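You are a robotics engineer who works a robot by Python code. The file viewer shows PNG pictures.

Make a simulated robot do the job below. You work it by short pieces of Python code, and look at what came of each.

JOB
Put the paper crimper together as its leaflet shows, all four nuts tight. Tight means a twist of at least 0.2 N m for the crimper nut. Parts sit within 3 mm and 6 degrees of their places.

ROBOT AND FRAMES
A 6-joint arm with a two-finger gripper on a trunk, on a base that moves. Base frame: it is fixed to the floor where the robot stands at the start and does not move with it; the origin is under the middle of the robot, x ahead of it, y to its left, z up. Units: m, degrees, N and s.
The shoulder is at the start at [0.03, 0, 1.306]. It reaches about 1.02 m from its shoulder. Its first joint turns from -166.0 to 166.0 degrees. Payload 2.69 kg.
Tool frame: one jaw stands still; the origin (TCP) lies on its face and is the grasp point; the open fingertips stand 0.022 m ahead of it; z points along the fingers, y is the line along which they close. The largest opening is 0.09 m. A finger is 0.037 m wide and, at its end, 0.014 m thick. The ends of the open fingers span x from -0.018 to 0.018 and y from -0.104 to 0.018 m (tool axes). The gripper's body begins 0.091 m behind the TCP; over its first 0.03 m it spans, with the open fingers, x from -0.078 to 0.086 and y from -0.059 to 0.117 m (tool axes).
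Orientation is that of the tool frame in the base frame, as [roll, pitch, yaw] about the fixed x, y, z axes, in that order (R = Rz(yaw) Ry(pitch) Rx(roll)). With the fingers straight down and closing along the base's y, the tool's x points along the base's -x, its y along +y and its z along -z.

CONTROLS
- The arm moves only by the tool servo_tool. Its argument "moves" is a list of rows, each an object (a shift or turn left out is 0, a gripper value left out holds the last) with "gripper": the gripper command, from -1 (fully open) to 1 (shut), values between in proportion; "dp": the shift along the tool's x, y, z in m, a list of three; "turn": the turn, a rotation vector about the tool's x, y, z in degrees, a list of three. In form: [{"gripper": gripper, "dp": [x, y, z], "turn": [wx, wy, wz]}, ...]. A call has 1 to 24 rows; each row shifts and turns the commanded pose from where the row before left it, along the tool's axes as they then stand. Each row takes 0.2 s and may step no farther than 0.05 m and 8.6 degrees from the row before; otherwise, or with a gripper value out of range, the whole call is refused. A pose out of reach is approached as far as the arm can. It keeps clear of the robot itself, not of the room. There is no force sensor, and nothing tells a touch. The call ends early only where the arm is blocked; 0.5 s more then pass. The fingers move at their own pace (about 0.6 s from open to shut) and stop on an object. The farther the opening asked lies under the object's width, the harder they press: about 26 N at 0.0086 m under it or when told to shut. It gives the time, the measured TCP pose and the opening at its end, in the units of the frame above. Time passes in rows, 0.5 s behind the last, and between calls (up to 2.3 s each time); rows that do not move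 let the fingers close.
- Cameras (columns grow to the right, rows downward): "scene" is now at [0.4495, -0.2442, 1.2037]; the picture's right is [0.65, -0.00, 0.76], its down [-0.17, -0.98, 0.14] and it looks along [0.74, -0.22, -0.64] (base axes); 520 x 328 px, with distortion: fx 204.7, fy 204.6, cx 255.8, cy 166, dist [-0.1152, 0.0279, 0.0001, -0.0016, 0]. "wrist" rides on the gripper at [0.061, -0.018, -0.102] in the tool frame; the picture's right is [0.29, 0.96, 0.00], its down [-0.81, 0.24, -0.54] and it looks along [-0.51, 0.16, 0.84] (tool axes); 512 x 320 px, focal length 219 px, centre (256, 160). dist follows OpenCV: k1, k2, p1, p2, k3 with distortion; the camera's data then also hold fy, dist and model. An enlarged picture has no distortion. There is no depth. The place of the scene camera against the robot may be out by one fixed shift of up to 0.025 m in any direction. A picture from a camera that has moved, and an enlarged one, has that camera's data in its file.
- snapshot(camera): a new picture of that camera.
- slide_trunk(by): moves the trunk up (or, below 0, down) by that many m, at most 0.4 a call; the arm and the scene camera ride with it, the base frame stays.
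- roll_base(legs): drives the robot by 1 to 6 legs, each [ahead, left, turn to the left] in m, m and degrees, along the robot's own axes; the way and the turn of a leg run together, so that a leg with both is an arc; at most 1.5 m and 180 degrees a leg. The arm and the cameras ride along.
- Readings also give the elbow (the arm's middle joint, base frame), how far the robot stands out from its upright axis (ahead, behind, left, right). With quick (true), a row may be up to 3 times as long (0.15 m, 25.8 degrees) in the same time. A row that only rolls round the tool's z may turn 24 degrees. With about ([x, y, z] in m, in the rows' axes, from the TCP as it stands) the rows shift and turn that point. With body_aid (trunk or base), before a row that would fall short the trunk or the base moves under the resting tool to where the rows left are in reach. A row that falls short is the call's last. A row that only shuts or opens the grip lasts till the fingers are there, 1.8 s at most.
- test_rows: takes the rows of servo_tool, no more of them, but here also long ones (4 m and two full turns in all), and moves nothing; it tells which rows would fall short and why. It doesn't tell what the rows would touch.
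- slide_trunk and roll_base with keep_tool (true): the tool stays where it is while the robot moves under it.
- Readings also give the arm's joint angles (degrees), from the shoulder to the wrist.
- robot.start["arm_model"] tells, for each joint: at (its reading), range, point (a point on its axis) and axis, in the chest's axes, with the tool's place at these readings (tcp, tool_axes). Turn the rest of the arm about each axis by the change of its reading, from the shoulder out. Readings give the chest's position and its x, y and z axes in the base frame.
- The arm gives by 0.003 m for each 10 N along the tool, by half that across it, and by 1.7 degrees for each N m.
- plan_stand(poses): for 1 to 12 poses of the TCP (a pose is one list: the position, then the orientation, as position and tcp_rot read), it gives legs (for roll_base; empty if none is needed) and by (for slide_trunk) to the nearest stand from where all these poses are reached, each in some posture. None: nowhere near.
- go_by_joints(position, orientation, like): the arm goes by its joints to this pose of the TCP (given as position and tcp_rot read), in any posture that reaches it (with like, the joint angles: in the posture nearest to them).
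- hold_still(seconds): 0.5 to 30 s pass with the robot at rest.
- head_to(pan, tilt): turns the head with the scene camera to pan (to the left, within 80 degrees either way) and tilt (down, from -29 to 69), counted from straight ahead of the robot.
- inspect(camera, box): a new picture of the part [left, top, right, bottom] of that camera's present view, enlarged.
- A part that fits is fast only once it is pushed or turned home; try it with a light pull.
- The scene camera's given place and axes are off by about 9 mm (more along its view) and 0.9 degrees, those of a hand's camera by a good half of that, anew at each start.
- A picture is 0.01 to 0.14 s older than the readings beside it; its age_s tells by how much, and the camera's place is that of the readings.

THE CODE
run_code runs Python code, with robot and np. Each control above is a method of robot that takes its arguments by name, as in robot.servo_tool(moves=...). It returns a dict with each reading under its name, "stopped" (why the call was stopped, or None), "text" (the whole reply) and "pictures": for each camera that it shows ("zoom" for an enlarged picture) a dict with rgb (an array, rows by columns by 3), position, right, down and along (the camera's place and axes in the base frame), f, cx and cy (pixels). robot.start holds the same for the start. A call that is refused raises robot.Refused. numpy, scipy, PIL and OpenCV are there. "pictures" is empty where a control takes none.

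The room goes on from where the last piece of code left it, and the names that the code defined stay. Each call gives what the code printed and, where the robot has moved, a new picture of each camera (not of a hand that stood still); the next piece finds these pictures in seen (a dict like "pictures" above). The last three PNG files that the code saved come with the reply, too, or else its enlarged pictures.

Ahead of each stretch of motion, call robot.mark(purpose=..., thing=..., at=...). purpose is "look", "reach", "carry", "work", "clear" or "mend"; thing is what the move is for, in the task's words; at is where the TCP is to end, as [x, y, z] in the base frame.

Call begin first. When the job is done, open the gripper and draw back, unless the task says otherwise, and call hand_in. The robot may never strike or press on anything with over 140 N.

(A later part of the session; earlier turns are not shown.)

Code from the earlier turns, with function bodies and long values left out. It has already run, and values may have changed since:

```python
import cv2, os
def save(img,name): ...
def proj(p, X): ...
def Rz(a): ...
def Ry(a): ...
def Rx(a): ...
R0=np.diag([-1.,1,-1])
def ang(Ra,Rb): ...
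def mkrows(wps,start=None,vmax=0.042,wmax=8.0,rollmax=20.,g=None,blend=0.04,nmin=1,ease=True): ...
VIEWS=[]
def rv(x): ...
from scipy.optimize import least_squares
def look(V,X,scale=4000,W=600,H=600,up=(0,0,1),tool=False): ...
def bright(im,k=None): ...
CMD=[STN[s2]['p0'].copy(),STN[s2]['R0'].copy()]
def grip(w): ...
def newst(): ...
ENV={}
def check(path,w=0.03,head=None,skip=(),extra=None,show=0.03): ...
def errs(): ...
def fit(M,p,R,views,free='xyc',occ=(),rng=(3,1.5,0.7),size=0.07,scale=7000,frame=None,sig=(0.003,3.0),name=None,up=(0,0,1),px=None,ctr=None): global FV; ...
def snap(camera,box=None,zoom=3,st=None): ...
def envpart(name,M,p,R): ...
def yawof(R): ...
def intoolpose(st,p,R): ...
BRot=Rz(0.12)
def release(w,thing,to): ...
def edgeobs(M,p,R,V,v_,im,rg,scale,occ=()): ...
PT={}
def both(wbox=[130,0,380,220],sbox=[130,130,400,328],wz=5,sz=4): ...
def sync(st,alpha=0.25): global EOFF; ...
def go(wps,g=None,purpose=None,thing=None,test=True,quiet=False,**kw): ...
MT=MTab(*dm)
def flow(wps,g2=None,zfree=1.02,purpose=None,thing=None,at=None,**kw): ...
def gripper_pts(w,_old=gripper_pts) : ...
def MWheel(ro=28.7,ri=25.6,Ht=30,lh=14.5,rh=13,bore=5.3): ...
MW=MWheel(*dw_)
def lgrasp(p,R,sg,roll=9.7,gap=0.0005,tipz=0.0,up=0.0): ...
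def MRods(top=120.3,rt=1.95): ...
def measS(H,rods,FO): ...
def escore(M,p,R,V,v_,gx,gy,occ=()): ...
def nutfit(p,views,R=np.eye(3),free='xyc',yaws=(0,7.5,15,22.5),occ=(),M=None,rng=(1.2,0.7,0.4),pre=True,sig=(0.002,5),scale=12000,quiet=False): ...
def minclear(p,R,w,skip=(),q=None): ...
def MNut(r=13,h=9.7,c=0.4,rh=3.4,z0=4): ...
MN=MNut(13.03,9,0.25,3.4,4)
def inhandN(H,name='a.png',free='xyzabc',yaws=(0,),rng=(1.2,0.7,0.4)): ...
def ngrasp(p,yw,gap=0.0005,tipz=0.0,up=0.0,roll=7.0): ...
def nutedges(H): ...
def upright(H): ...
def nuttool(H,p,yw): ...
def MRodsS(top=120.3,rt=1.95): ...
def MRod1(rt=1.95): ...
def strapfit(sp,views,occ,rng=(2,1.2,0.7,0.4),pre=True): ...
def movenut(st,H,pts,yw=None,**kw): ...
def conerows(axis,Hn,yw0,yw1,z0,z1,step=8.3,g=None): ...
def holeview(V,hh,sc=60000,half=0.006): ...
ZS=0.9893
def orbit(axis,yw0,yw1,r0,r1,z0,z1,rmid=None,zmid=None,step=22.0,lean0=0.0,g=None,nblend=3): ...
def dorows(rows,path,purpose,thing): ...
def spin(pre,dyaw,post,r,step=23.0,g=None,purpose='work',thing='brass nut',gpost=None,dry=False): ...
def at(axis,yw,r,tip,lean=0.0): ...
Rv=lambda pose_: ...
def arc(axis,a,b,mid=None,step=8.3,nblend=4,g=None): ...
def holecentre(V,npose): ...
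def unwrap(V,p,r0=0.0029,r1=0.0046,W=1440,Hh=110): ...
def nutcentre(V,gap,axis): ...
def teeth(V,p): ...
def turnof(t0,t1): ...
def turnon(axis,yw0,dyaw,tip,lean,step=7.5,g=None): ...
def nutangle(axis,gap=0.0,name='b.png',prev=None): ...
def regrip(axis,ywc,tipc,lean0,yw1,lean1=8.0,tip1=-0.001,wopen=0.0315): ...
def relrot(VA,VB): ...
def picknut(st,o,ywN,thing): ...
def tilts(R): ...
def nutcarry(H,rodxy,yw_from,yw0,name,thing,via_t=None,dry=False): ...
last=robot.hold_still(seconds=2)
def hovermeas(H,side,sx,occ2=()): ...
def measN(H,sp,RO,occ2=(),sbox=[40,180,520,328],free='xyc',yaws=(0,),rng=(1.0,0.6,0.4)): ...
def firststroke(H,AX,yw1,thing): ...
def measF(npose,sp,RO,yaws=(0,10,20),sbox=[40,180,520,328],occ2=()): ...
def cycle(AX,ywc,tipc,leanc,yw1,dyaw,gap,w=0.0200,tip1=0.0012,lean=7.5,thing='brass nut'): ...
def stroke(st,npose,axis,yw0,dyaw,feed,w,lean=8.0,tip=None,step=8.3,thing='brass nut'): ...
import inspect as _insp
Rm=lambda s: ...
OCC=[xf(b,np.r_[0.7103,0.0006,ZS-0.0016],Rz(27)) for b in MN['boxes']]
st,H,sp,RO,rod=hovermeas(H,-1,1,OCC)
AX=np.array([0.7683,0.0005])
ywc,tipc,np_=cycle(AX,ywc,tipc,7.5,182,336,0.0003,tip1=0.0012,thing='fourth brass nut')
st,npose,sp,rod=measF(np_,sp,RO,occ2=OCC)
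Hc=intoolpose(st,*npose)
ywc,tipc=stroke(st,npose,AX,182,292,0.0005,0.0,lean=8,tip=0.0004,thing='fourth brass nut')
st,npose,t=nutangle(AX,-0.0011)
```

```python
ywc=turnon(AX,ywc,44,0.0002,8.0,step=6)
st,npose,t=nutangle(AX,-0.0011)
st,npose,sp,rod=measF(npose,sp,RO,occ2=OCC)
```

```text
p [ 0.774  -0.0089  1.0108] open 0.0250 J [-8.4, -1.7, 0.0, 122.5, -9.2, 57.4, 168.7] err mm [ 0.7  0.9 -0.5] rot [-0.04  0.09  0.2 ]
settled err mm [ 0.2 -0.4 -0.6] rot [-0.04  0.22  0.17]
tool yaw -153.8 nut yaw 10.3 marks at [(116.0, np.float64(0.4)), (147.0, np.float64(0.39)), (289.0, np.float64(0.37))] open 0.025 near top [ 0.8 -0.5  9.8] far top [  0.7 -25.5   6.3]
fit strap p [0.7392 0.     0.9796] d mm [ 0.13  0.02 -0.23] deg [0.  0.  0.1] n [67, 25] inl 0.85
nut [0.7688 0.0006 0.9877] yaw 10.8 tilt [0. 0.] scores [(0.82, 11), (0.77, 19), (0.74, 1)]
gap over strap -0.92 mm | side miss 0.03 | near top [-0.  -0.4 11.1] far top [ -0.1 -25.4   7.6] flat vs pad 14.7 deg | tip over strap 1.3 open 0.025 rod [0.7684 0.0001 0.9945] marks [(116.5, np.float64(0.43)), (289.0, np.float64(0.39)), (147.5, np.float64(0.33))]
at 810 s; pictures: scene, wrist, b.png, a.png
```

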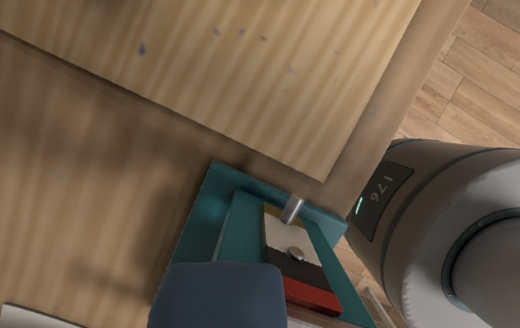

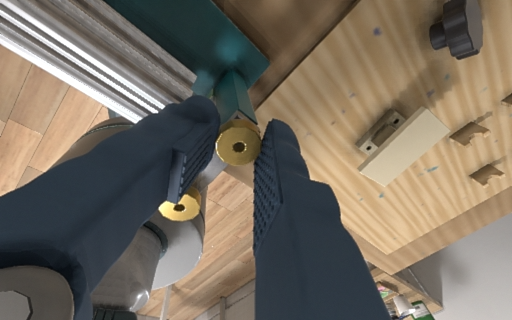

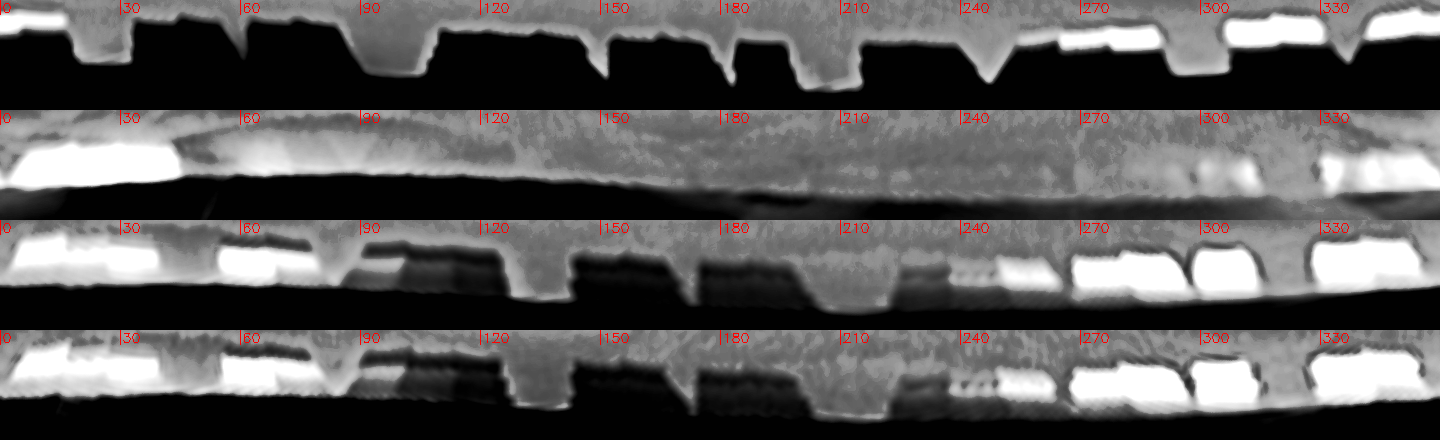

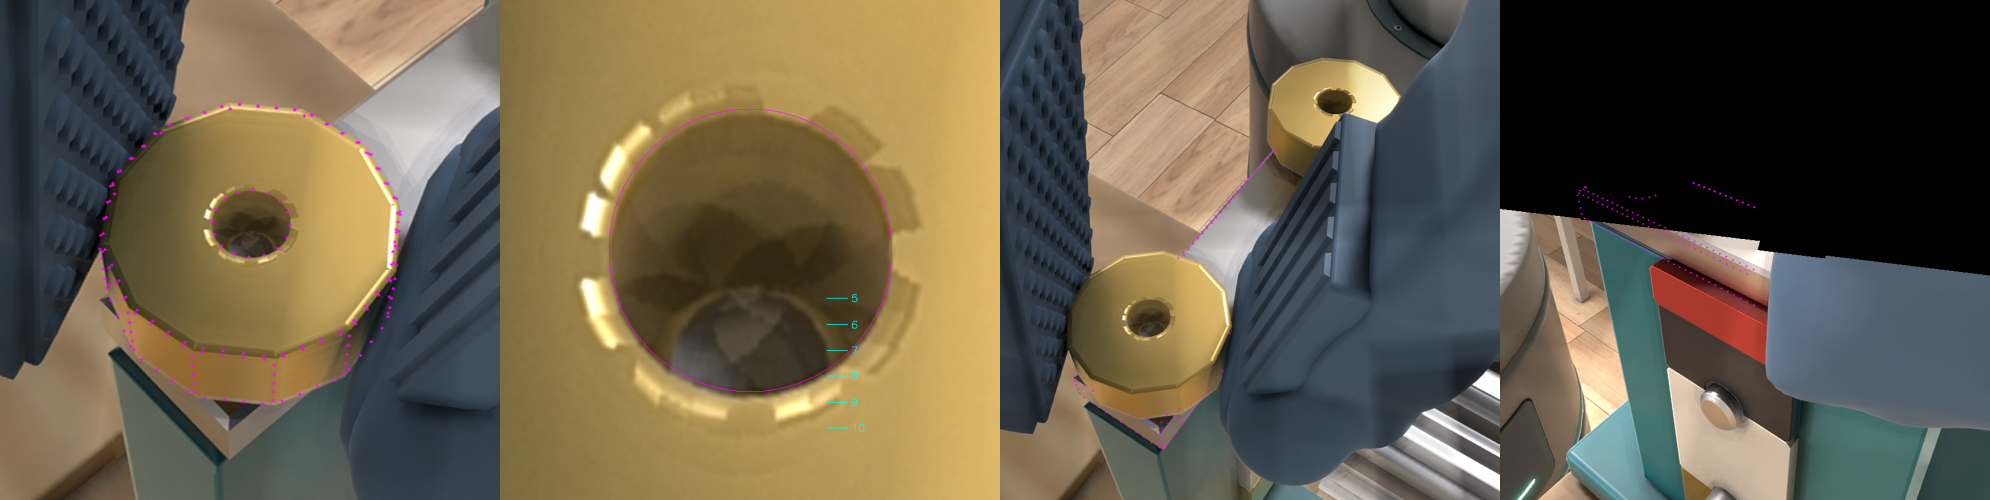

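```python
envpart('nRR',MN,np.r_[AX,ZS-0.0012],Rz(10))
for w in (0.015,0.02,0.058):
    G=gripper_pts(w); print('w',w)
    for z in (0.015,0.005,-0.01,-0.025,-0.04,-0.055,-0.07,-0.085):
        out=[]
        for n in ('mov','fix'):
            g=G[n]; m=np.abs(g[:,2]-z)<0.004
            out.append((n,np.round(np.array([g[m,1].min(),g[m,1].max(),g[m,0].min(),g[m,0].max()])*1000)) if m.any() else (n,None))
        print(z,out)
print({k:(np.round(v.min(0),3),np.round(v.max(0),3)) for k,v in G.items()})
print(PT['wheel'][0],PT['wheel'][1]); print(PT['table'][0],yawof(PT['table'][1]))
print(MW.keys(),MW['boxes']); print(MT['boxes'])
st=newst(); Vw=snap('wrist',[330,0,512,210],zoom=6,st=st)
v1=look(Vw,PT['wheel'][0]+PT['wheel'][1]@[0,0,0.015],8000,700,700); v2=look(Vw,PT['table'][0]+[0,0,0.03],5500,700,700)
save(np.hstack([bright(v1['rgb']) if 'bright' in globals() else v1['rgb'],v2['rgb']]),'a.png')
```

```text
w 0.015
0.015 [('mov', array([-31., -16., -16.,  16.])), ('fix', array([  0.,  13., -18.,  18.]))]
0.005 [('mov', array([-34., -15., -18.,  18.])), ('fix', array([  0.,  13., -18.,  18.]))]
-0.01 [('mov', array([-42., -20., -18.,  18.])), ('fix', array([  0.,  13., -18.,  18.]))]
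-0.025 [('mov', array([-48., -24., -18.,  18.])), ('fix', array([  0.,  13., -18.,  18.]))]
-0.04 [('mov', array([-55., -27., -18.,  18.])), ('fix', array([  0.,  20., -18.,  18.]))]
-0.055 [('mov', array([-61., -31., -18.,  18.])), ('fix', array([  0.,  20., -18.,  18.]))]
-0.07 [('mov', array([-66., -35., -18.,  18.])), ('fix', array([  0.,  20., -18.,  18.]))]
-0.085 [('mov', array([-55., -39., -18.,  18.])), ('fix', array([  0.,  20., -18.,  18.]))]
w 0.02
0.015 [('mov', array([-36., -21., -18.,  18.])), ('fix', array([  0.,  13., -18.,  18.]))]
0.005 [('mov', array([-39., -21., -18.,  18.])), ('fix', array([  0.,  13., -18.,  18.]))]
-0.01 [('mov', array([-46., -24., -18.,  18.])), ('fix', array([  0.,  13., -18.,  18.]))]
-0.025 [('mov', array([-51., -27., -18.,  18.])), ('fix', array([  0.,  13., -18.,  18.]))]
-0.04 [('mov', array([-57., -29., -18.,  18.])), ('fix', array([  0.,  20., -18.,  18.]))]
-0.055 [('mov', array([-62., -33., -18.,  18.])), ('fix', array([  0.,  20., -18.,  18.]))]
-0.07 [('mov', array([-67., -36., -18.,  18.])), ('fix', array([  0.,  20., -18.,  18.]))]
-0.085 [('mov', array([-55., -39., -18.,  18.])), ('fix', array([  0.,  20., -18.,  18.]))]
w 0.058
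0.015 [('mov', array([-74., -57., -18.,  18.])), ('fix', array([  0.,  13., -18.,  18.]))]
0.005 [('mov', array([-74., -55., -18.,  18.])), ('fix', array([  0.,  13., -18.,  18.]))]
-0.01 [('mov', array([-73., -53., -18.,  18.])), ('fix', array([  0.,  13., -18.,  18.]))]
-0.025 [('mov', array([-73., -50., -18.,  18.])), ('fix', array([  0.,  13., -18.,  18.]))]
-0.04 [('mov', array([-72., -47., -18.,  18.])), ('fix', array([  0.,  20., -18.,  18.]))]
-0.055 [('mov', array([-72., -44., -18.,  18.])), ('fix', array([  0.,  20., -18.,  18.]))]
-0.07 [('mov', array([-71., -41., -18.,  18.])), ('fix', array([  0.,  20., -18.,  18.]))]
-0.085 [('mov', array([-71., -39., -18.,  18.])), ('fix', array([  0.,  20., -18.,  18.]))]
{'fix': (array([-0.018,  0.   , -0.09 ]), array([0.018, 0.02 , 0.022])), 'mov': (array([-0.018, -0.074, -0.086]), array([ 0.018, -0.039,  0.023])), 'body': (array([-0.078, -0.059, -0.165]), array([ 0.086,  0.075, -0.091]))}
[ 0.939  -0.1271  0.8764] [[ 0.6988 -0.185   0.691 ]
 [ 0.2381  0.9711  0.0191]
 [-0.6745  0.1511  0.7226]]
[ 0.8463 -0.1867  0.8683] 10.038328827248863
dict_keys(['edges', 'boxes', 'ctr', 'cyl']) [(array([0.    , 0.    , 0.0222]), array([0.0282, 0.0022, 0.0075]), array([[1., 0., 0.],
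       [0., 1., 0.],
       [0., 0., 1.]])), (array([0.    , 0.    , 0.0222]), array([0.0259, 0.008 , 0.0075]), array([[ 0.9511, -0.309 ,  0.    ],
       [ 0.309 ,  0.9511,  0.    ],
       [ 0.    ,  0.    ,  1.    ]])), (array([0.    , 0.    , 0.0222]), array([0.0282, 0.0022, 0.0075]), array([[ 0.809 , -0.5878,  0.    ],
       [ 0.5878,  0.809 ,  0.    ],
       [ 0.    ,  0.    ,  1.    ]])), (array([0.    , 0.    , 0.0222]), array([0.0259, 0.008 , 0.0075]), array([[ 0.5878, -0.809 ,  0.    ],
       [ 0.809 ,  0.5878,  0.    ],
       [ 0.    ,  0.    ,  1.    ]])), (array([0.    , 0.    , 0.0222]), array([0.0282, 0.0022, 0.0075]), array([[ 0.309 , -0.9511,  0.    ],
       [ 0.9511,  0.309 ,  0.    ],
       [ 0.    ,  0.    ,  1.    ]])), (array([0.    , 0.    , 0.0222]), array([0.0259, 0.008 , 0.0075]), array([[ 0., -1.,  0.],
       [ 1.,  0.,  0.],
       [ 0.,  0.,  1.]])), (array([0.    , 0.    , 0.0222]), array([0.0282, 0.0022, 0.0075]), array([[-0.309 , -0.9511,  0.    ],
       [ 0.9511, -0.309 ,  0.    ],
       [ 0.    ,  0.    ,  1.    ]])), (array([0.    , 0.    , 0.0222]), array([0.0259, 0.008 , 0.0075]), array([[-0.5878, -0.809 ,  0.    ],
       [ 0.809 , -0.5878,  0.    ],
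       [ 0.    ,  0.    ,  1.    ]])), (array([0.    , 0.    , 0.0222]), array([0.0282, 0.0022, 0.0075]), array([[-0.809 , -0.5878,  0.    ],
       [ 0.5878, -0.809 ,  0.    ],
       [ 0.    ,  0.    ,  1.    ]])), (array([0.    , 0.    , 0.0222]), array([0.0259, 0.008 , 0.0075]), array([[-0.9511, -0.309 ,  0.    ],
       [ 0.309 , -0.9511,  0.    ],
       [ 0.    ,  0.    ,  1.    ]])), (array([0.    , 0.    , 0.0074]), array([0.0128, 0.0035, 0.0074]), array([[1., 0., 0.],
       [0., 1., 0.],
       [0., 0., 1.]])), (array([0.    , 0.    , 0.0074]), array([0.0128, 0.0035, 0.0074]), array([[ 0.866, -0.5  ,  0.   ],
       [ 0.5  ,  0.866,  0.   ],
       [ 0.   ,  0.   ,  1.   ]])), (array([0.    , 0.    , 0.0074]), array([0.0128, 0.0035, 0.0074]), array([[ 0.5  , -0.866,  0.   ],
       [ 0.866,  0.5  ,  0.   ],
       [ 0.   ,  0.   ,  1.   ]])), (array([0.    , 0.    , 0.0074]), array([0.0128, 0.0035, 0.0074]), array([[ 0., -1.,  0.],
       [ 1.,  0.,  0.],
       [ 0.,  0.,  1.]])), (array([0.    , 0.    , 0.0074]), array([0.0128, 0.0035, 0.0074]), array([[-0.5  , -0.866,  0.   ],
       [ 0.866, -0.5  ,  0.   ],
       [ 0.   ,  0.   ,  1.   ]])), (array([0.    , 0.    , 0.0074]), array([0.0128, 0.0035, 0.0074]), array([[-0.866, -0.5  ,  0.   ],
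       [ 0.5  , -0.866,  0.   ],
       [ 0.   ,  0.   ,  1.   ]]))]
[(array([0.    , 0.003 , 0.0512]), array([0.0446, 0.0248, 0.0037]), array([[1., 0., 0.],
       [0., 1., 0.],
       [0., 0., 1.]])), (array([0.   , 0.   , 0.006]), array([0.0301, 0.0119, 0.006 ]), array([[1., 0., 0.],
       [0., 1., 0.],
       [0., 0., 1.]])), (array([0.    , 0.    , 0.0297]), array([0.0138, 0.0076, 0.0177]), array([[1., 0., 0.],
       [0., 1., 0.],
       [0., 0., 1.]]))]
at 810 s; pictures: a.png
```

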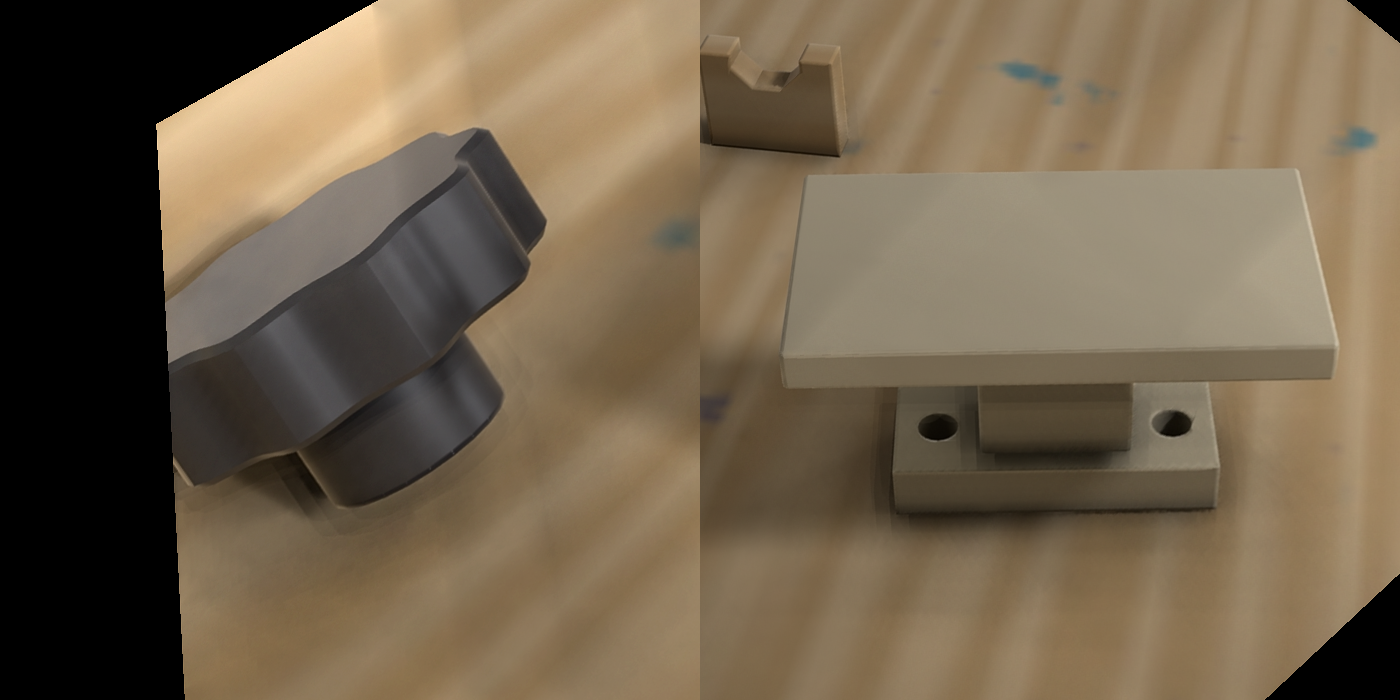

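```python
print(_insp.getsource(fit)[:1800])
wo=fit(MW,PT['wheel'][0],PT['wheel'][1],[Vw],'xyzabc',scale=8000,size=0.045,rng=(2,1.2,0.7),sig=(0.001,3)); save(wo[2],'a.png')
def wgrasp(p,R,lam=26,gap=0.001,zc=0.0075,back=0.0,rad=0.029):
    a=R[:,2]; h=np.r_[a[:2],0]; h/=np.linalg.norm(h); u=np.cross([0,0,1],h)
    z=np.sin(np.radians(lam))*h-np.cos(np.radians(lam))*np.array([0,0,1.]); Rt=np.column_stack([np.cross(u,z),u,z])
    c=p+0.0222*a
    return c+(rad+gap)*u-(zc+back)*z,Rt
pw,Rw=PT['wheel'][0],PT['wheel'][1]
pg,Rg=wgrasp(pw,Rw); pp,_=wgrasp(pw,Rw,gap=0.005,back=0.04)
print(pg,np.round(Rg,2)); check([(pp,Rg),(pg,Rg)],0.07,show=0.04,skip=tuple(k for k in ENV if k.startswith('wheel')))
Hw=(Rg.T@(pw-pg)+[0,0.001,0],Rg.T@Rw); print(Hw)
# final pose: wheel axis along -t, tool y along +n
def wtool(H,hub):
    a=H[1][:,2]; y=np.array([0,1.,0]); y=y-a*(y@a); y/=np.linalg.norm(y); A=np.column_stack([a,y,np.cross(a,y)])
    b=-BRot[:,1]; B_=np.column_stack([b,BRot[:,0],np.cross(b,BRot[:,0])]); Rt=B_@A.T
    return np.array(hub)-Rt@H[0],Rt
pf,Rf=wtool(Hw,[0.7387,-0.019,0.9103]); print(pf,np.round(Rf,2))
q=np.array(last['joint angles'],float); 
check([wtool(Hw,[0.7387,t_,0.9103]) for t_ in (-0.06,-0.046,-0.03,-0.019)],0.058,show=0.04,skip=tuple(k for k in ENV if k.startswith('wheel')))
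```

```text
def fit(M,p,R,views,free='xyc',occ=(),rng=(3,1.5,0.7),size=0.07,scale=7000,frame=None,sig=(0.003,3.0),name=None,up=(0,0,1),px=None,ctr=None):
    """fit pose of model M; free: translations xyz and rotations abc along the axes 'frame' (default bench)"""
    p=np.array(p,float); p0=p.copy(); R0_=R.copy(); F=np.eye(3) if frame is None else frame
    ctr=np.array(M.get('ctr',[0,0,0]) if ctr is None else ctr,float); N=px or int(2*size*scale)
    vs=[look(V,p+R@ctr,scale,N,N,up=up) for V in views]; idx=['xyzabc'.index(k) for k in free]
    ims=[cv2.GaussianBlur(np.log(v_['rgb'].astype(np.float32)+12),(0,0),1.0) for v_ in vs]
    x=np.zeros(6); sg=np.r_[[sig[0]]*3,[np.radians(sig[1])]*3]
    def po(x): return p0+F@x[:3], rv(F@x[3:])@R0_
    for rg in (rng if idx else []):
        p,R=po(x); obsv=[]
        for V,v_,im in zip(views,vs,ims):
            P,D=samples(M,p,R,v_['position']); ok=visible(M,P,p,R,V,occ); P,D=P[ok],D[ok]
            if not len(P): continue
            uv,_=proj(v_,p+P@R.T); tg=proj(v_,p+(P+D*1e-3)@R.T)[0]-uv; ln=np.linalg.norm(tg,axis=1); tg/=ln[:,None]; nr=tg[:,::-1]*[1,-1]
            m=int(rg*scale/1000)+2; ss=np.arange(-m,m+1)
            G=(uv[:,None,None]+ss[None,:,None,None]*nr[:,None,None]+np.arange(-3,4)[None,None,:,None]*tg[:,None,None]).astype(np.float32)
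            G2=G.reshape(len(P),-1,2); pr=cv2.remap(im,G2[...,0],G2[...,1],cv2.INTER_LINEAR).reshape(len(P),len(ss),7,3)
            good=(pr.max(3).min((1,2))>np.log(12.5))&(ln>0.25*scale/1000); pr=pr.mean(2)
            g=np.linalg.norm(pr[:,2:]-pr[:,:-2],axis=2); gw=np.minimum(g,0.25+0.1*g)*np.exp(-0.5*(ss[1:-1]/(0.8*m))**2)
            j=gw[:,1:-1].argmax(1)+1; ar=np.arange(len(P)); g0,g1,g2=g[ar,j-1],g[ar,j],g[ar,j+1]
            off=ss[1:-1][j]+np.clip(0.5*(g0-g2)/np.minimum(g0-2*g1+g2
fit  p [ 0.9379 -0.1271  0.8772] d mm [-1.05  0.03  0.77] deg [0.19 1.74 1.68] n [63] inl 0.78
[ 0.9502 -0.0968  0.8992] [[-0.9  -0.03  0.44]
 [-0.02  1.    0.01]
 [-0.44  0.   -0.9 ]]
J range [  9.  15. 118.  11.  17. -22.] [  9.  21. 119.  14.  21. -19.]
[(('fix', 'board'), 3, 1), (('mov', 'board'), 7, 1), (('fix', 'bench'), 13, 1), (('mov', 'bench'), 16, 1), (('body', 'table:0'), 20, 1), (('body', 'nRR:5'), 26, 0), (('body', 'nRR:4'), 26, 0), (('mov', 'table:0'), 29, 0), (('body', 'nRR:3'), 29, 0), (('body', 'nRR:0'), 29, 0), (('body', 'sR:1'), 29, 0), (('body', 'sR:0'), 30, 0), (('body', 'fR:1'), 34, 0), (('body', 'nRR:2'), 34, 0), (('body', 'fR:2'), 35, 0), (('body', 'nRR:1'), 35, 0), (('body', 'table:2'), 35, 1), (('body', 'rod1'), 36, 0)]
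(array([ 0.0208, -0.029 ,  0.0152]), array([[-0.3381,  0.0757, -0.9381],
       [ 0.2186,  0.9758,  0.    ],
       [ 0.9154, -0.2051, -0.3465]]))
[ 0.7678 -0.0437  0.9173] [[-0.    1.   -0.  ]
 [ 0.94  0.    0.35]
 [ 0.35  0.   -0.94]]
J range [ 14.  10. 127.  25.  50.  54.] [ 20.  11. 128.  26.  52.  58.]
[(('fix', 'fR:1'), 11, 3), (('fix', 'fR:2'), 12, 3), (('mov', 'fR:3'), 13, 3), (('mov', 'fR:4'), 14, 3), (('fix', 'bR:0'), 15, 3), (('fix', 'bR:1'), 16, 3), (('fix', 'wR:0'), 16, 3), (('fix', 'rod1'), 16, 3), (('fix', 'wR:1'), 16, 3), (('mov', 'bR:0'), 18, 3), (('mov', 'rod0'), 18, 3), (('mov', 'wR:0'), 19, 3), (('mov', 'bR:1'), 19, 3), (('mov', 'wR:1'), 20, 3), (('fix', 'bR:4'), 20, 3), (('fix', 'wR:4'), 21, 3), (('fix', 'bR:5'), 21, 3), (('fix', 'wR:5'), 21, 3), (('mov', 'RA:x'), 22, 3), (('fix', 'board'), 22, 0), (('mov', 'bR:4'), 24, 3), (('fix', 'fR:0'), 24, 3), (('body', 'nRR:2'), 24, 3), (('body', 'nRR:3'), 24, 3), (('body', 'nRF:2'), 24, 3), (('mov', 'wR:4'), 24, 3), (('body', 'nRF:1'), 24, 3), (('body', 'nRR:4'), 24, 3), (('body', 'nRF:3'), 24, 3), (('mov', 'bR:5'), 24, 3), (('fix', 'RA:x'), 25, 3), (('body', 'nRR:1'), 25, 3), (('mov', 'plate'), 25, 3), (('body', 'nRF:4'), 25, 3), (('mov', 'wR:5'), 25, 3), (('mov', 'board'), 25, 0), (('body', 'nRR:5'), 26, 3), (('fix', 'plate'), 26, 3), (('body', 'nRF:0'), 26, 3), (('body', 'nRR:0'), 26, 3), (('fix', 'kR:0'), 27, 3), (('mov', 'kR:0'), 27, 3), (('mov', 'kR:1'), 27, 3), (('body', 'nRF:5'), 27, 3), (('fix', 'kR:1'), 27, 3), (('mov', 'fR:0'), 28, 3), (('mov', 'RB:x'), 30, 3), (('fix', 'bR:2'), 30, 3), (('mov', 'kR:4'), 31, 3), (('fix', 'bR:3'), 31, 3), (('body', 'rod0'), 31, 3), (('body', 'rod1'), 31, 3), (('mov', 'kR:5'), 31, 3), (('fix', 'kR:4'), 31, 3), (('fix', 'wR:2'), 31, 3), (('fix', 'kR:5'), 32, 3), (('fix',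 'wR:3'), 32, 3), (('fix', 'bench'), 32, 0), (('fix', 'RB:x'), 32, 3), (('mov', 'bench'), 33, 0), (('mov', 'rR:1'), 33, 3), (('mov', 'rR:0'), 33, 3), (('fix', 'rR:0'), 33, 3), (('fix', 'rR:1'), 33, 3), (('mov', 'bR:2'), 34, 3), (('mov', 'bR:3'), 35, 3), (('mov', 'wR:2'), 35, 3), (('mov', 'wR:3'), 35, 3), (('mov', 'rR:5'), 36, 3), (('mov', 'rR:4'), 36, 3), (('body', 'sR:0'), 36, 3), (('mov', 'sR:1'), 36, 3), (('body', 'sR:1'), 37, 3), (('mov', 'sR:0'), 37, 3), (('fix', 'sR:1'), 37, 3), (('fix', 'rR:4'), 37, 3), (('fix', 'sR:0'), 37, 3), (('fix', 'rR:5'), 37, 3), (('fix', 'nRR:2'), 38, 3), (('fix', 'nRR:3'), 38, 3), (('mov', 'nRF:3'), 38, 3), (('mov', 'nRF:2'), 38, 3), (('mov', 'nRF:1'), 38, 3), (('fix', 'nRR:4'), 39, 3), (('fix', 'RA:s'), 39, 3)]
at 810 s; pictures: a.png
```

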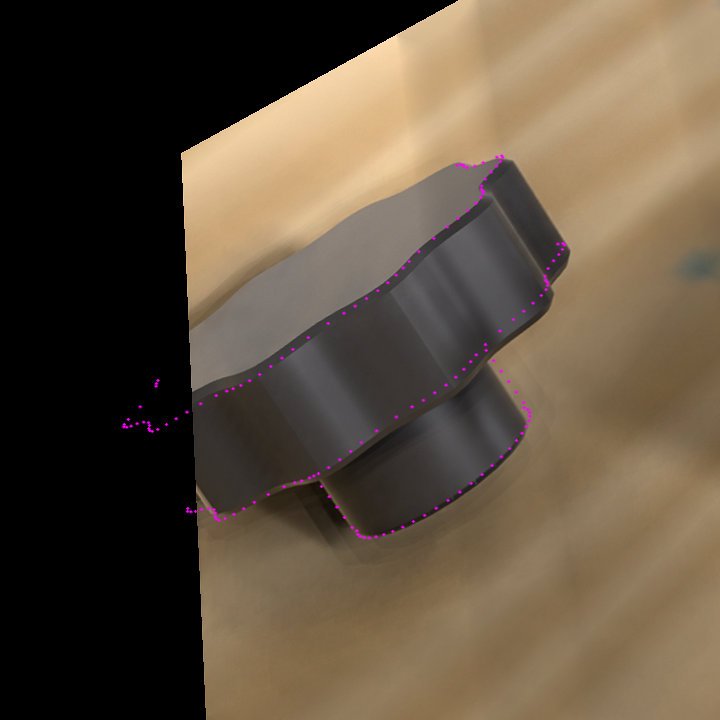

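```python
c=CMD[0].copy(); y0=ywc; yW=np.degrees(np.arctan2(Rg[1,2],Rg[0,2])); print(yW)
def Rmw(s,l): return Rz(y0+(yW-y0)*s)@Rx(8*(1-s))@Ry(-26*l)@R0
print(ang(Rmw(1,1),Rg))
pp,_=wgrasp(pw,Rw,gap=0.005,back=0.035)
wps=[(c+[0,0,0.018]+Rz(y0)@[0,0.002,0],CMD[1]),(c+[0.025,-0.012,0.035],Rmw(0.12,0)),(np.array([0.88,-0.07,1.035]),Rmw(0.65,0.3)),(pp+[-0.012,0,0.045],Rmw(0.93,0.85)),(pp,Rg)]
rows,path=mkrows(wps,start=CMD,vmax=0.035); print(len(rows)); check(path[2:],0.07,show=0.025,skip=tuple(k for k in ENV if k.startswith('xx')))
print([round(p[2],3) for p,R in path])
```

```text
1.5870403670644606
1.4271470907373763e-14
22
J range [ -5.  -1. 106.  -7.  20. -19.] [  9.  16. 119.  12.  60. 148.]
[(('fix', 'wheel:6'), 11, 19), (('mov', 'nRR:0'), 11, 4), (('mov', 'nRR:1'), 12, 4), (('mov', 'nRR:5'), 12, 4), (('fix', 'wheel:5'), 12, 19), (('fix', 'wheel:7'), 12, 19), (('mov', 'nRR:2'), 13, 5), (('mov', 'nRR:3'), 14, 5), (('mov', 'nRR:4'), 14, 3), (('mov', 'nRF:5'), 15, 2), (('mov', 'nRF:0'), 15, 2), (('mov', 'wheel:2'), 16, 19), (('mov', 'nRF:1'), 17, 2), (('mov', 'nRF:4'), 17, 2), (('mov', 'wheel:3'), 18, 19), (('mov', 'wheel:1'), 18, 19), (('mov', 'rod1'), 18, 4), (('mov', 'nRF:2'), 19, 1), (('fix', 'wheel:4'), 19, 19), (('mov', 'wheel:4'), 19, 19), (('mov', 'nRF:3'), 20, 3), (('fix', 'wheel:8'), 21, 19), (('fix', 'wheel:3'), 22, 19), (('mov', 'wheel:5'), 22, 19), (('mov', 'sR:0'), 22, 4), (('mov', 'table:0'), 23, 17), (('mov', 'sR:1'), 23, 4), (('fix', 'wheel:9'), 24, 19)]
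[np.float64(1.024), np.float64(1.036), np.float64(1.04), np.float64(1.042), np.float64(1.043), np.float64(1.043), np.float64(1.043), np.float64(1.041), np.float64(1.04), np.float64(1.039), np.float64(1.037), np.float64(1.034), np.float64(1.03), np.float64(1.025), np.float64(1.02), np.float64(1.013), np.float64(1.005), np.float64(0.991), np.float64(0.977), np.float64(0.963), np.float64(0.944), np.float64(0.931)]
at 810 s; pictures: none, as the robot has not moved
```

```python
release(0.033,'fourth brass nut',c+[0,0,0.018]); errs()
flow(wps,g2=grip(0.070),zfree=1.041,purpose='reach',thing='handwheel',vmax=0.035); errs()
st,Vw,Vs=both([100,20,380,240],[100,120,440,328],wz=5,sz=4)
wo=fit(MW,pw,Rw,[Vw,Vs],'xyzabc',scale=9000,size=0.045,rng=(2.5,1.5,0.8),sig=(0.002,3)); save(wo[2],'a.png'); print(wo[1][:,2])
```

```text
p [ 0.7748 -0.0114  1.0095] open 0.0327 J [-8.3, -1.6, 0.0, 122.6, -9.2, 57.3, 168.7] err mm [ 1.5 -1.6 -1.8] rot [-0.09  0.18  0.1 ]
settled err mm [ 0.8 -1.4 -1.7] rot [-0.    0.22 -0.  ]
p [ 0.9347 -0.0944  0.9292] open 0.0696 J [8.4, 15.1, 0.0, 119.7, 10.7, 19.8, -17.7] err mm [-0.  -1.2 -1.5] rot [-0.09  0.1  -0.03]
settled err mm [ 0.3 -1.2 -1.7] rot [-0.16  0.1  -0.11]
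fit  p [ 0.9378 -0.1262  0.877 ] d mm [-1.19  0.96  0.59] deg [ 0.71 -0.29 -0.45] n [116, 38] inl 0.82
[0.6874 0.0048 0.7263]
at 815 s; pictures: scene, wrist, a.png
```

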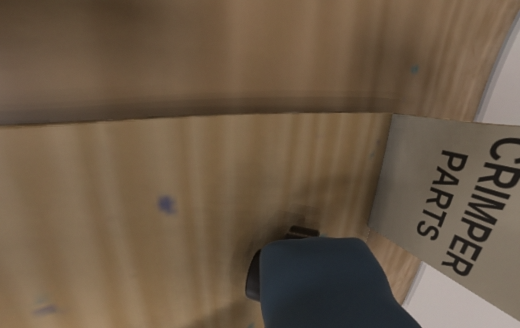

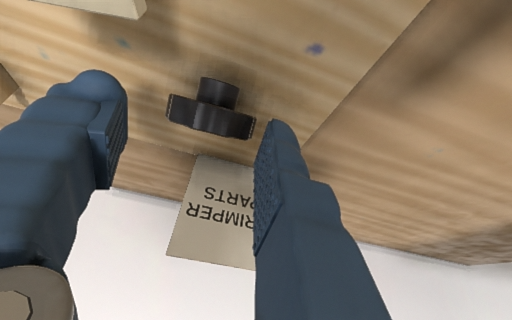

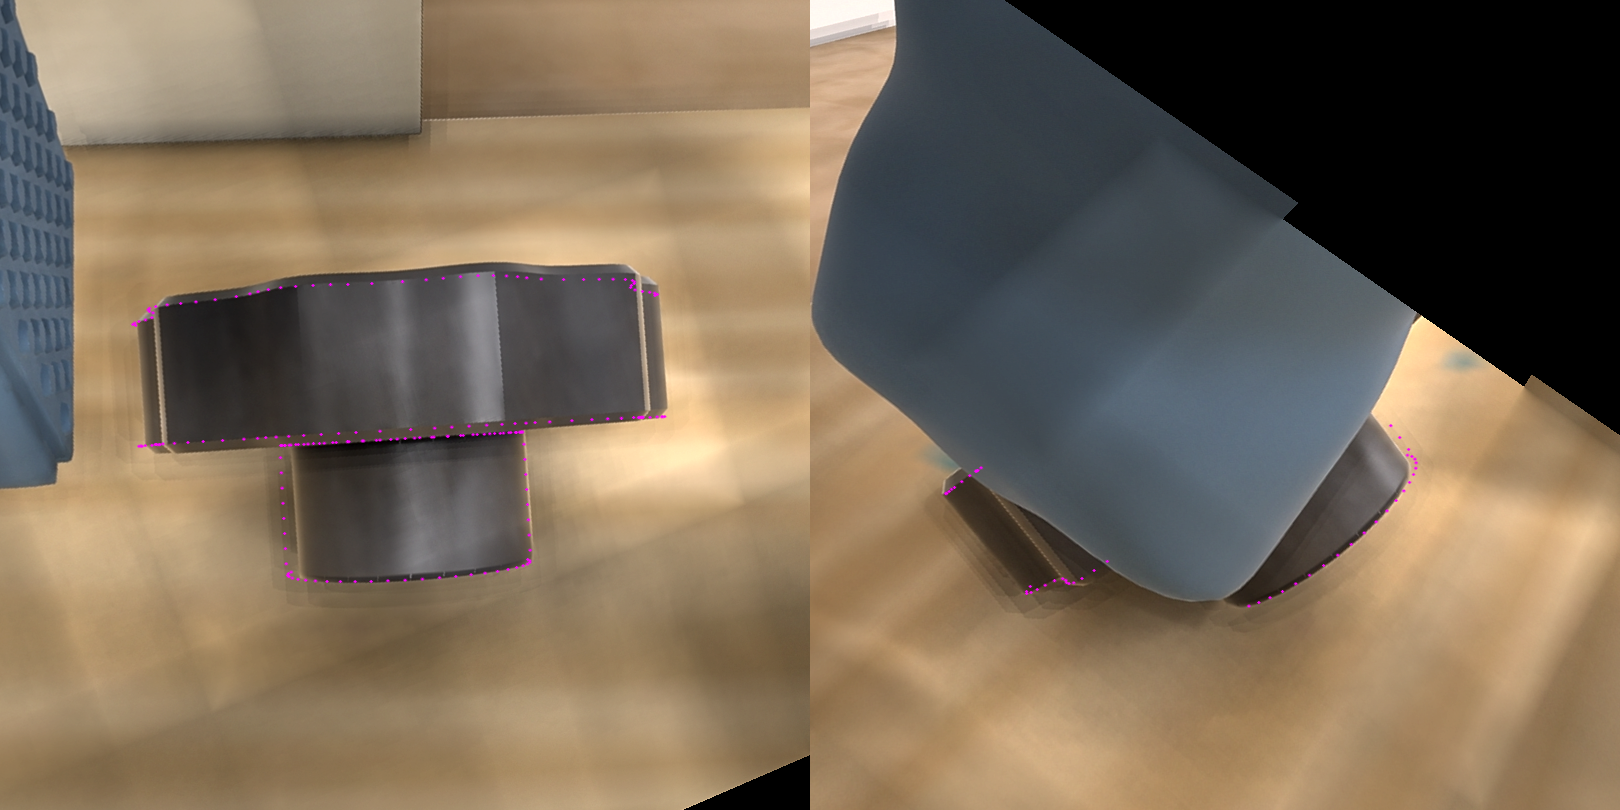

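```python
V_old=VIEWS[-3] if False else None
def MWheel2(ro,ri,Ht,hl,rh,ch=0.9):
    M=MWheel(ro,ri,Ht,hl,rh) if False else None
    ro,ri,Ht,hl,rh,ch=[v/1000 for v in (ro,ri,Ht,hl,rh,ch)]
    a=np.radians(np.arange(61)*6.0); r=(ro+ri)/2+(ro-ri)/2*np.cos(10*a); E=[]
    for z,d in ((Ht,ch),(Ht-ch,0),(hl+ch,0),(hl,ch)):
        P=np.c_[(r-d)*np.cos(a),(r-d)*np.sin(a),np.full(61,z)]; E+=list(zip(P[:-1],P[1:]))
    b=np.radians(np.arange(37)*10.0)
    for z,rr in ((0,rh-0.0007),(0.0007,rh)):
        P=np.c_[rr*np.cos(b),rr*np.sin(b),np.full(37,z)]; E+=list(zip(P[:-1],P[1:]))
    B=[]
    for k in range(5):
        B.append((np.array([0,0,(Ht+hl)/2]),np.array([ro-ch-0.0003,0.0018,(Ht-hl)/2-0.0002]),Rz(36*k)))
        B.append((np.array([0,0,(Ht+hl)/2]),np.array([ri-ch,0.008,(Ht-hl)/2-0.0002]),Rz(36*k+18)))
    for k in range(6): B.append((np.array([0,0,hl/2+0.0002]),np.array([(rh-0.0007)*0.96,(rh-0.0007)*0.26,hl/2]),Rz(30*k)))
    return dict(edges=E,boxes=B,ctr=[0,0,0.018],cyl=[(np.array([0,0,0.001]),np.array([0,0,hl-0.0005]),rh)])
def fitdims6(Mf,par,p,R,Vs,rng=(1.2,0.8,0.5,0.4),scale=12000,size=0.04,sg=(2,3)):
    par=np.array(par,float); k=len(par); x=np.r_[par,np.zeros(6)]; c0=p+R@[0,0,0.018]
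    def po(x): Rn=rv(np.radians(x[k+3:]))@R; return c0+x[k:k+3]/1000-Rn@[0,0,0.018],Rn
    N=int(2*size*scale); vs=[look(V,c0,scale,N,N) for V in Vs]; ims=[cv2.GaussianBlur(np.log(v_['rgb'].astype(np.float32)+12),(0,0),1.2) for v_ in vs]
    def segs(M,p,R,c):
        S=list(M['edges']); cl=R.T@(c-p)
        for a_,b_,r_ in M['cyl']:
            ax=(b_-a_)/np.linalg.norm(b_-a_); v_=cl-a_; v_=v_-ax*(v_@ax); L=np.linalg.norm(v_); v_/=L; s_=np.cross(ax,v_); ca=r_/L
            for s in (1,-1):
                o=r_*(ca*v_+s*np.sqrt(1-ca*ca)*s_); S.append((a_+o,b_+o))
        return S
    for rg in rng:
        M=Mf(*x[:k]); O=[]
        for V,v_,im in zip(Vs,vs,ims):
            M2=dict(M); M2['edges']=segs(M,*po(x),v_['position']); M2['cyl']=[]; O.append(edgeobs(M2,*po(x),V,v_,im,rg,scale))
        def res(x):
            M=Mf(*x[:k]); out=[(x[:k]-par)/2,x[k:k+3]/sg[0],x[k+3:]/sg[1]]; p_,R_=po(x)
            for v_,si,fr,q,nr,w in O:
                E=np.array(segs(M,p_,R_,v_['position'])); P=E[si,0]*(1-fr)+E[si,1]*fr; out.append(((proj(v_,p_+P@R_.T)[0]-q)*nr).sum(1)*w/(scale*0.00025*max(1,rg)))
            return np.concatenate(out)
        x=least_squares(res,x,loss='cauchy').x
    print(np.round(x,2)); return x[:k],po(x)
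dims,(pw2,Rw2)=fitdims6(MWheel2,[29.1,26.2,30.5,14.0,12.6],wo[0],wo[1],[Vw,Vs])
MW2=MWheel2(*dims); wo2=fit(MW2,pw2,Rw2,[Vw,Vs],'xyzabc',scale=11000,size=0.04,rng=(0.5,0.4),sig=(0.002,3)); save(wo2[2],'a.png'); print(wo2[1][:,2])
```

```text
[28.16 25.01 30.78 14.35 12.85  0.52 -0.53 -0.49 -0.19 -1.16  1.12]
fit  p [ 0.9386 -0.127   0.8763] d mm [ 0.01 -0.01 -0.02] deg [-0.07  0.   -0.02] n [118, 31] inl 0.97
[0.6723 0.0211 0.74  ]
at 815 s; pictures: a.png
```

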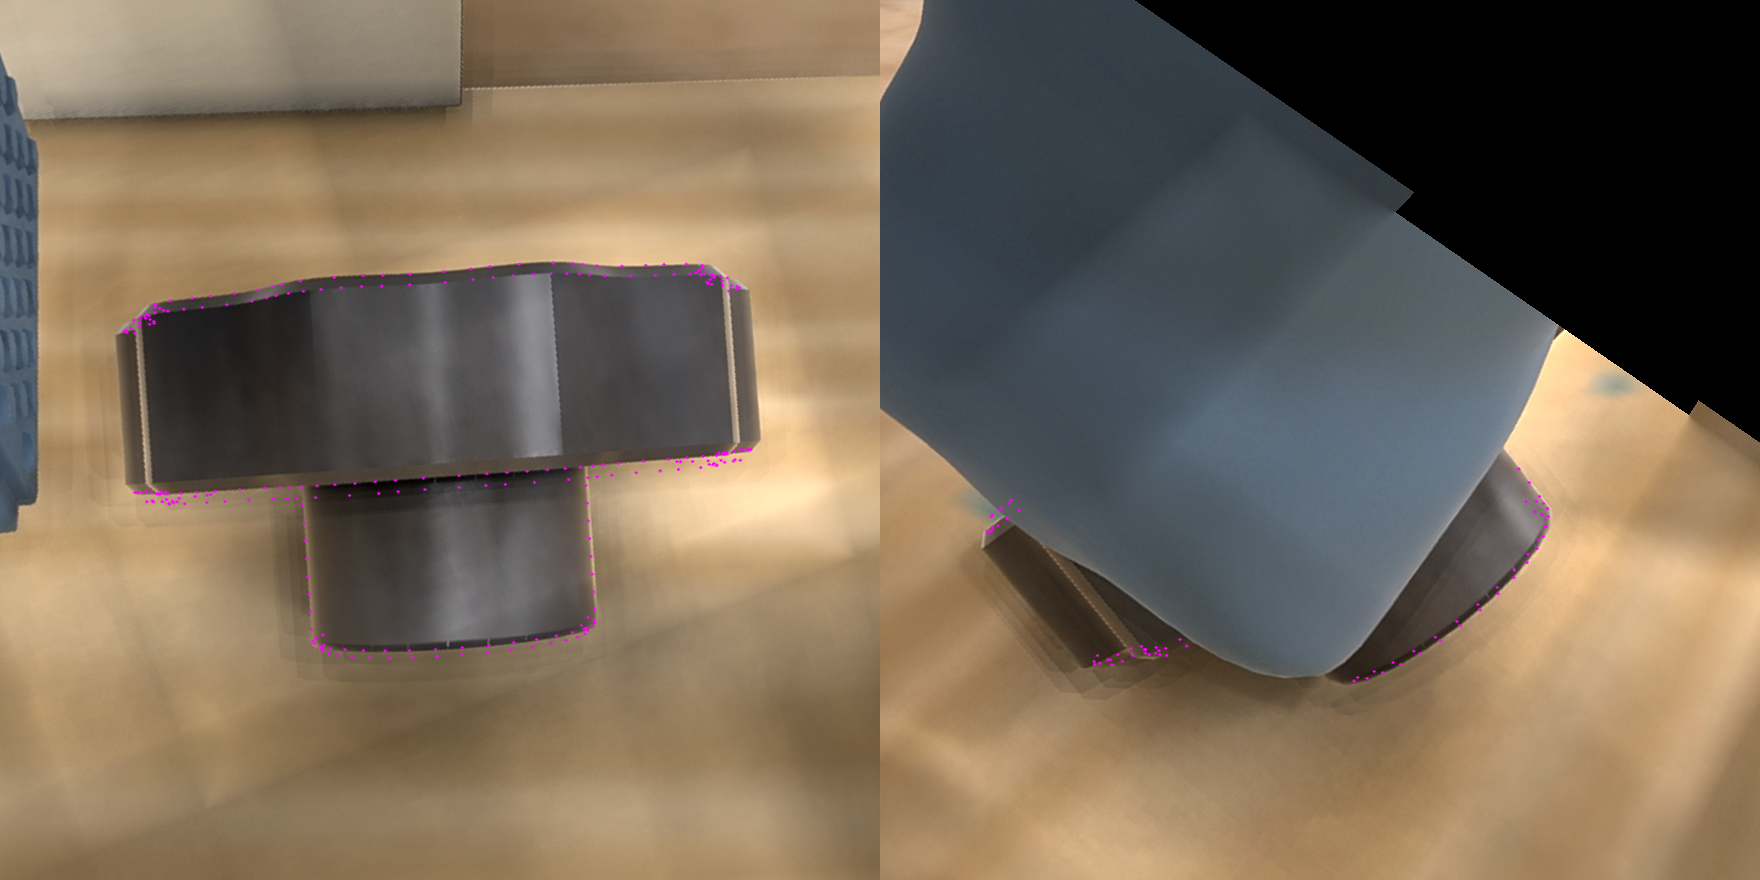

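```python
def MWheel3(ro=29.0,ri=25.8,Ht=30.0,hl=15.0,rh=13.0,ch=0.9):
    M=MWheel2(ro,ri,Ht,hl,rh,ch); ro,ri,Ht,hl,rh,ch=[v/1000 for v in (ro,ri,Ht,hl,rh,ch)]
    a=np.radians(np.arange(61)*6.0); r=ro-(ro-ri)*np.abs(np.sin(5*a))**1.2; E=[]
    for z,d in ((Ht,ch),(Ht-ch,0),(hl+ch,0),(hl,ch)):
        P=np.c_[(r-d)*np.cos(a),(r-d)*np.sin(a),np.full(61,z)]; E+=list(zip(P[:-1],P[1:]))
    for k in range(10): E.append((Rz(36*k)@[ro,0,hl+ch],Rz(36*k)@[ro,0,Ht-ch]))
    b=np.radians(np.arange(37)*10.0)
    for z,rr in ((0,rh-0.0006),(0.0006,rh)):
        P=np.c_[rr*np.cos(b),rr*np.sin(b),np.full(37,z)]; E+=list(zip(P[:-1],P[1:]))
    M['edges']=E; return M
p_=pw2+Rw2@[0,0,0.0006]
dims,(pw3,Rw3)=fitdims6(MWheel3,[28.8,25.8,30.0,15.0,12.9],p_,Rw2,[Vw,Vs],rng=(0.4,0.35,0.3),scale=15000)
MW2=MWheel3(*dims); wo2=fit(MW2,pw3,Rw3,[Vw,Vs],'xyzabc',scale=11000,size=0.04,rng=(0.3,0.3),sig=(0.002,3)); save(wo2[2],'a.png'); print(wo2[1][:,2])
```

```text
[28.94 25.95 30.15 14.76 12.88  0.06 -0.07 -0.16  0.09  0.07  0.06]
fit  p [ 0.9389 -0.1271  0.8765] d mm [-0.1  -0.04 -0.04] deg [-0.05  0.25 -0.  ] n [176, 36] inl 0.99
[0.6764 0.0206 0.7362]
at 815 s; pictures: a.png
```

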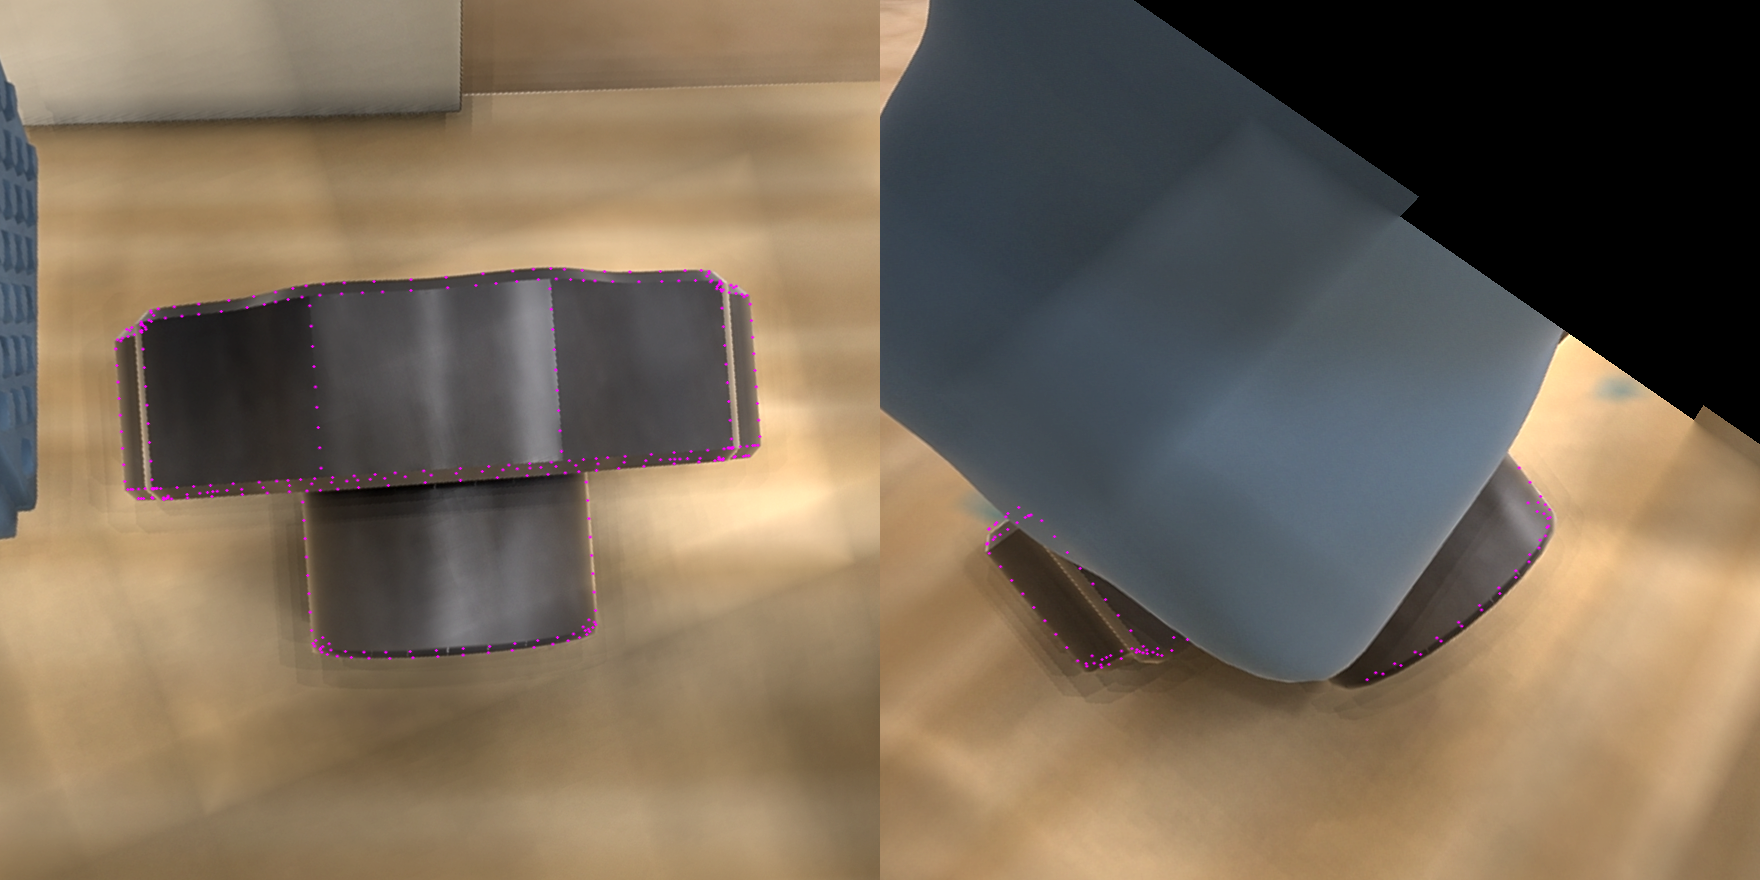

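```python
pw,Rw=wo2[0],wo2[1]; envpart('wheel',MW2,pw,Rw)
def wgrasp2(p,R,lam=24,rho=18,gap=0.0003,zc=0.002,back=0.0,rad=0.029):
    pg,Rg=wgrasp(p,R,lam,gap,zc,back,rad); a=R[:,2]; c=p+0.0222*a
    Q=rv(a*np.radians(rho)); 
    if (Q@Rg)[2,1]<0 and rho!=0: Q=Q.T
    return c+Q@(pg-c),Q@Rg
# lobe phase
a=Rw[:,2]; u=np.cross([0,0,1],a); u/=np.linalg.norm(u); print('ridge phase',np.degrees(np.arctan2(np.cross(a,u)@Rw[:,0],u@Rw[:,0]))%36)
for lam in (26,23,20):
    pg,Rg=wgrasp2(pw,Rw,lam); pm,Rm_=wgrasp2(pw,Rw,lam,rho=15,gap=0.004,back=0.025)
    rows,path=mkrows([(pm,Rm_),(pg,Rg)],start=CMD,vmax=0.012,wmax=5,blend=0.01); print(lam,len(rows),np.round(pg,4)); 
    check(path,0.07,show=0.02,skip=('bench',)+tuple(k for k in ENV if k.startswith('wheel')))
    print([round(minclear(p,R,0.07,skip=('bench','board','table'))[0]*1000,1) for p,R in path])
```

```text
ridge phase 31.408583210761194
26 7 [ 0.9456 -0.0996  0.9008]
J range [ 10.  16. 115.  19.  21. -67.] [ 17.  23. 119.  48.  33. -28.]
[(('mov', 'board'), -4, 6), (('body', 'table:0'), 5, 6), (('fix', 'board'), 6, 6), (('body', 'table:2'), 13, 6)]
[np.float64(10.0), np.float64(8.5), np.float64(7.0), np.float64(6.0), np.float64(4.7), np.float64(2.9), np.float64(2.1)]
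23 7 [ 0.9457 -0.0996  0.9008]
J range [ 10.  16. 113.  18.  21. -60.] [ 17.  24. 119.  41.  35. -27.]
[(('mov', 'board'), -5, 6), (('fix', 'board'), 6, 6), (('body', 'table:0'), 11, 6), (('body', 'table:2'), 19, 6)]
[np.float64(10.0), np.float64(8.5), np.float64(7.0), np.float64(6.0), np.float64(4.6), np.float64(2.9), np.float64(2.0)]
20 7 [ 0.9458 -0.0995  0.9008]
J range [ 10.  16. 111.  17.  22. -55.] [ 16.  24. 118.  36.  37. -26.]
[(('mov', 'board'), -5, 6), (('fix', 'board'), 6, 6), (('body', 'table:0'), 17, 6)]
[np.float64(10.0), np.float64(8.6), np.float64(7.1), np.float64(6.0), np.float64(4.6), np.float64(2.9), np.float64(1.9)]
at 815 s; pictures: none, as the robot has not moved
```

```python
lam=24; rho=13.5
pg,Rg=wgrasp2(pw,Rw,lam,rho=rho,gap=0.0); pm,Rm_=wgrasp2(pw,Rw,lam,rho=12,gap=0.003,back=0.02)
sync(st)
go([(pm,Rm_),(pg,Rg)],vmax=0.012,wmax=5,blend=0.008,purpose='reach',thing='handwheel'); errs()
def wheelfit(p,R,name='a.png',rng=(1.2,0.6,0.35),free='xyzabc',occ=(),sbox=[100,140,440,328]):
    st,Vw,Vs=both([90,20,340,260],sbox,wz=5,sz=4)
    o=fit(MW2,p,R,[Vw,Vs],free,scale=10000,size=0.042,rng=rng,sig=(0.002,3),occ=occ); save(o[2],name); H=intoolpose(st,*o[:2])
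    a=H[1][:,2]; print('hub',np.round(o[0],4),'axis',np.round(o[1][:,2],3),'| in tool: rim centre',np.round((H[0]+0.0225*a)*1000,1),'phi %.1f skew %.1f'%(np.degrees(np.arctan2(-a[0],-a[2])),np.degrees(np.arcsin(a[1]))),'open',last['opening'])
    return st,o,H,Vw,Vs
st,o,H,Vw,Vs=wheelfit(pw,Rw)
```

```text
p [ 0.9481 -0.0979  0.8996] open 0.0696 J [14.9, 21.8, 0.0, 115.0, 39.4, 29.4, -55.7] err mm [0.8 1.1 0.3] rot [0.18 0.09 0.19]
settled err mm [-0.   0.4  0.4] rot [0.1  0.09 0.08]
fit  p [ 0.9399 -0.1269  0.8768] d mm [0.93 0.16 0.24] deg [ 0.2  -1.13  0.11] n [122, 1] inl 0.92
hub [ 0.9399 -0.1269  0.8768] axis [0.662 0.019 0.749] | in tool: rim centre [ -0.9 -29.4   1.9] phi 65.4 skew 0.3 open 0.0696
at 817 s; pictures: scene, wrist, a.png
```

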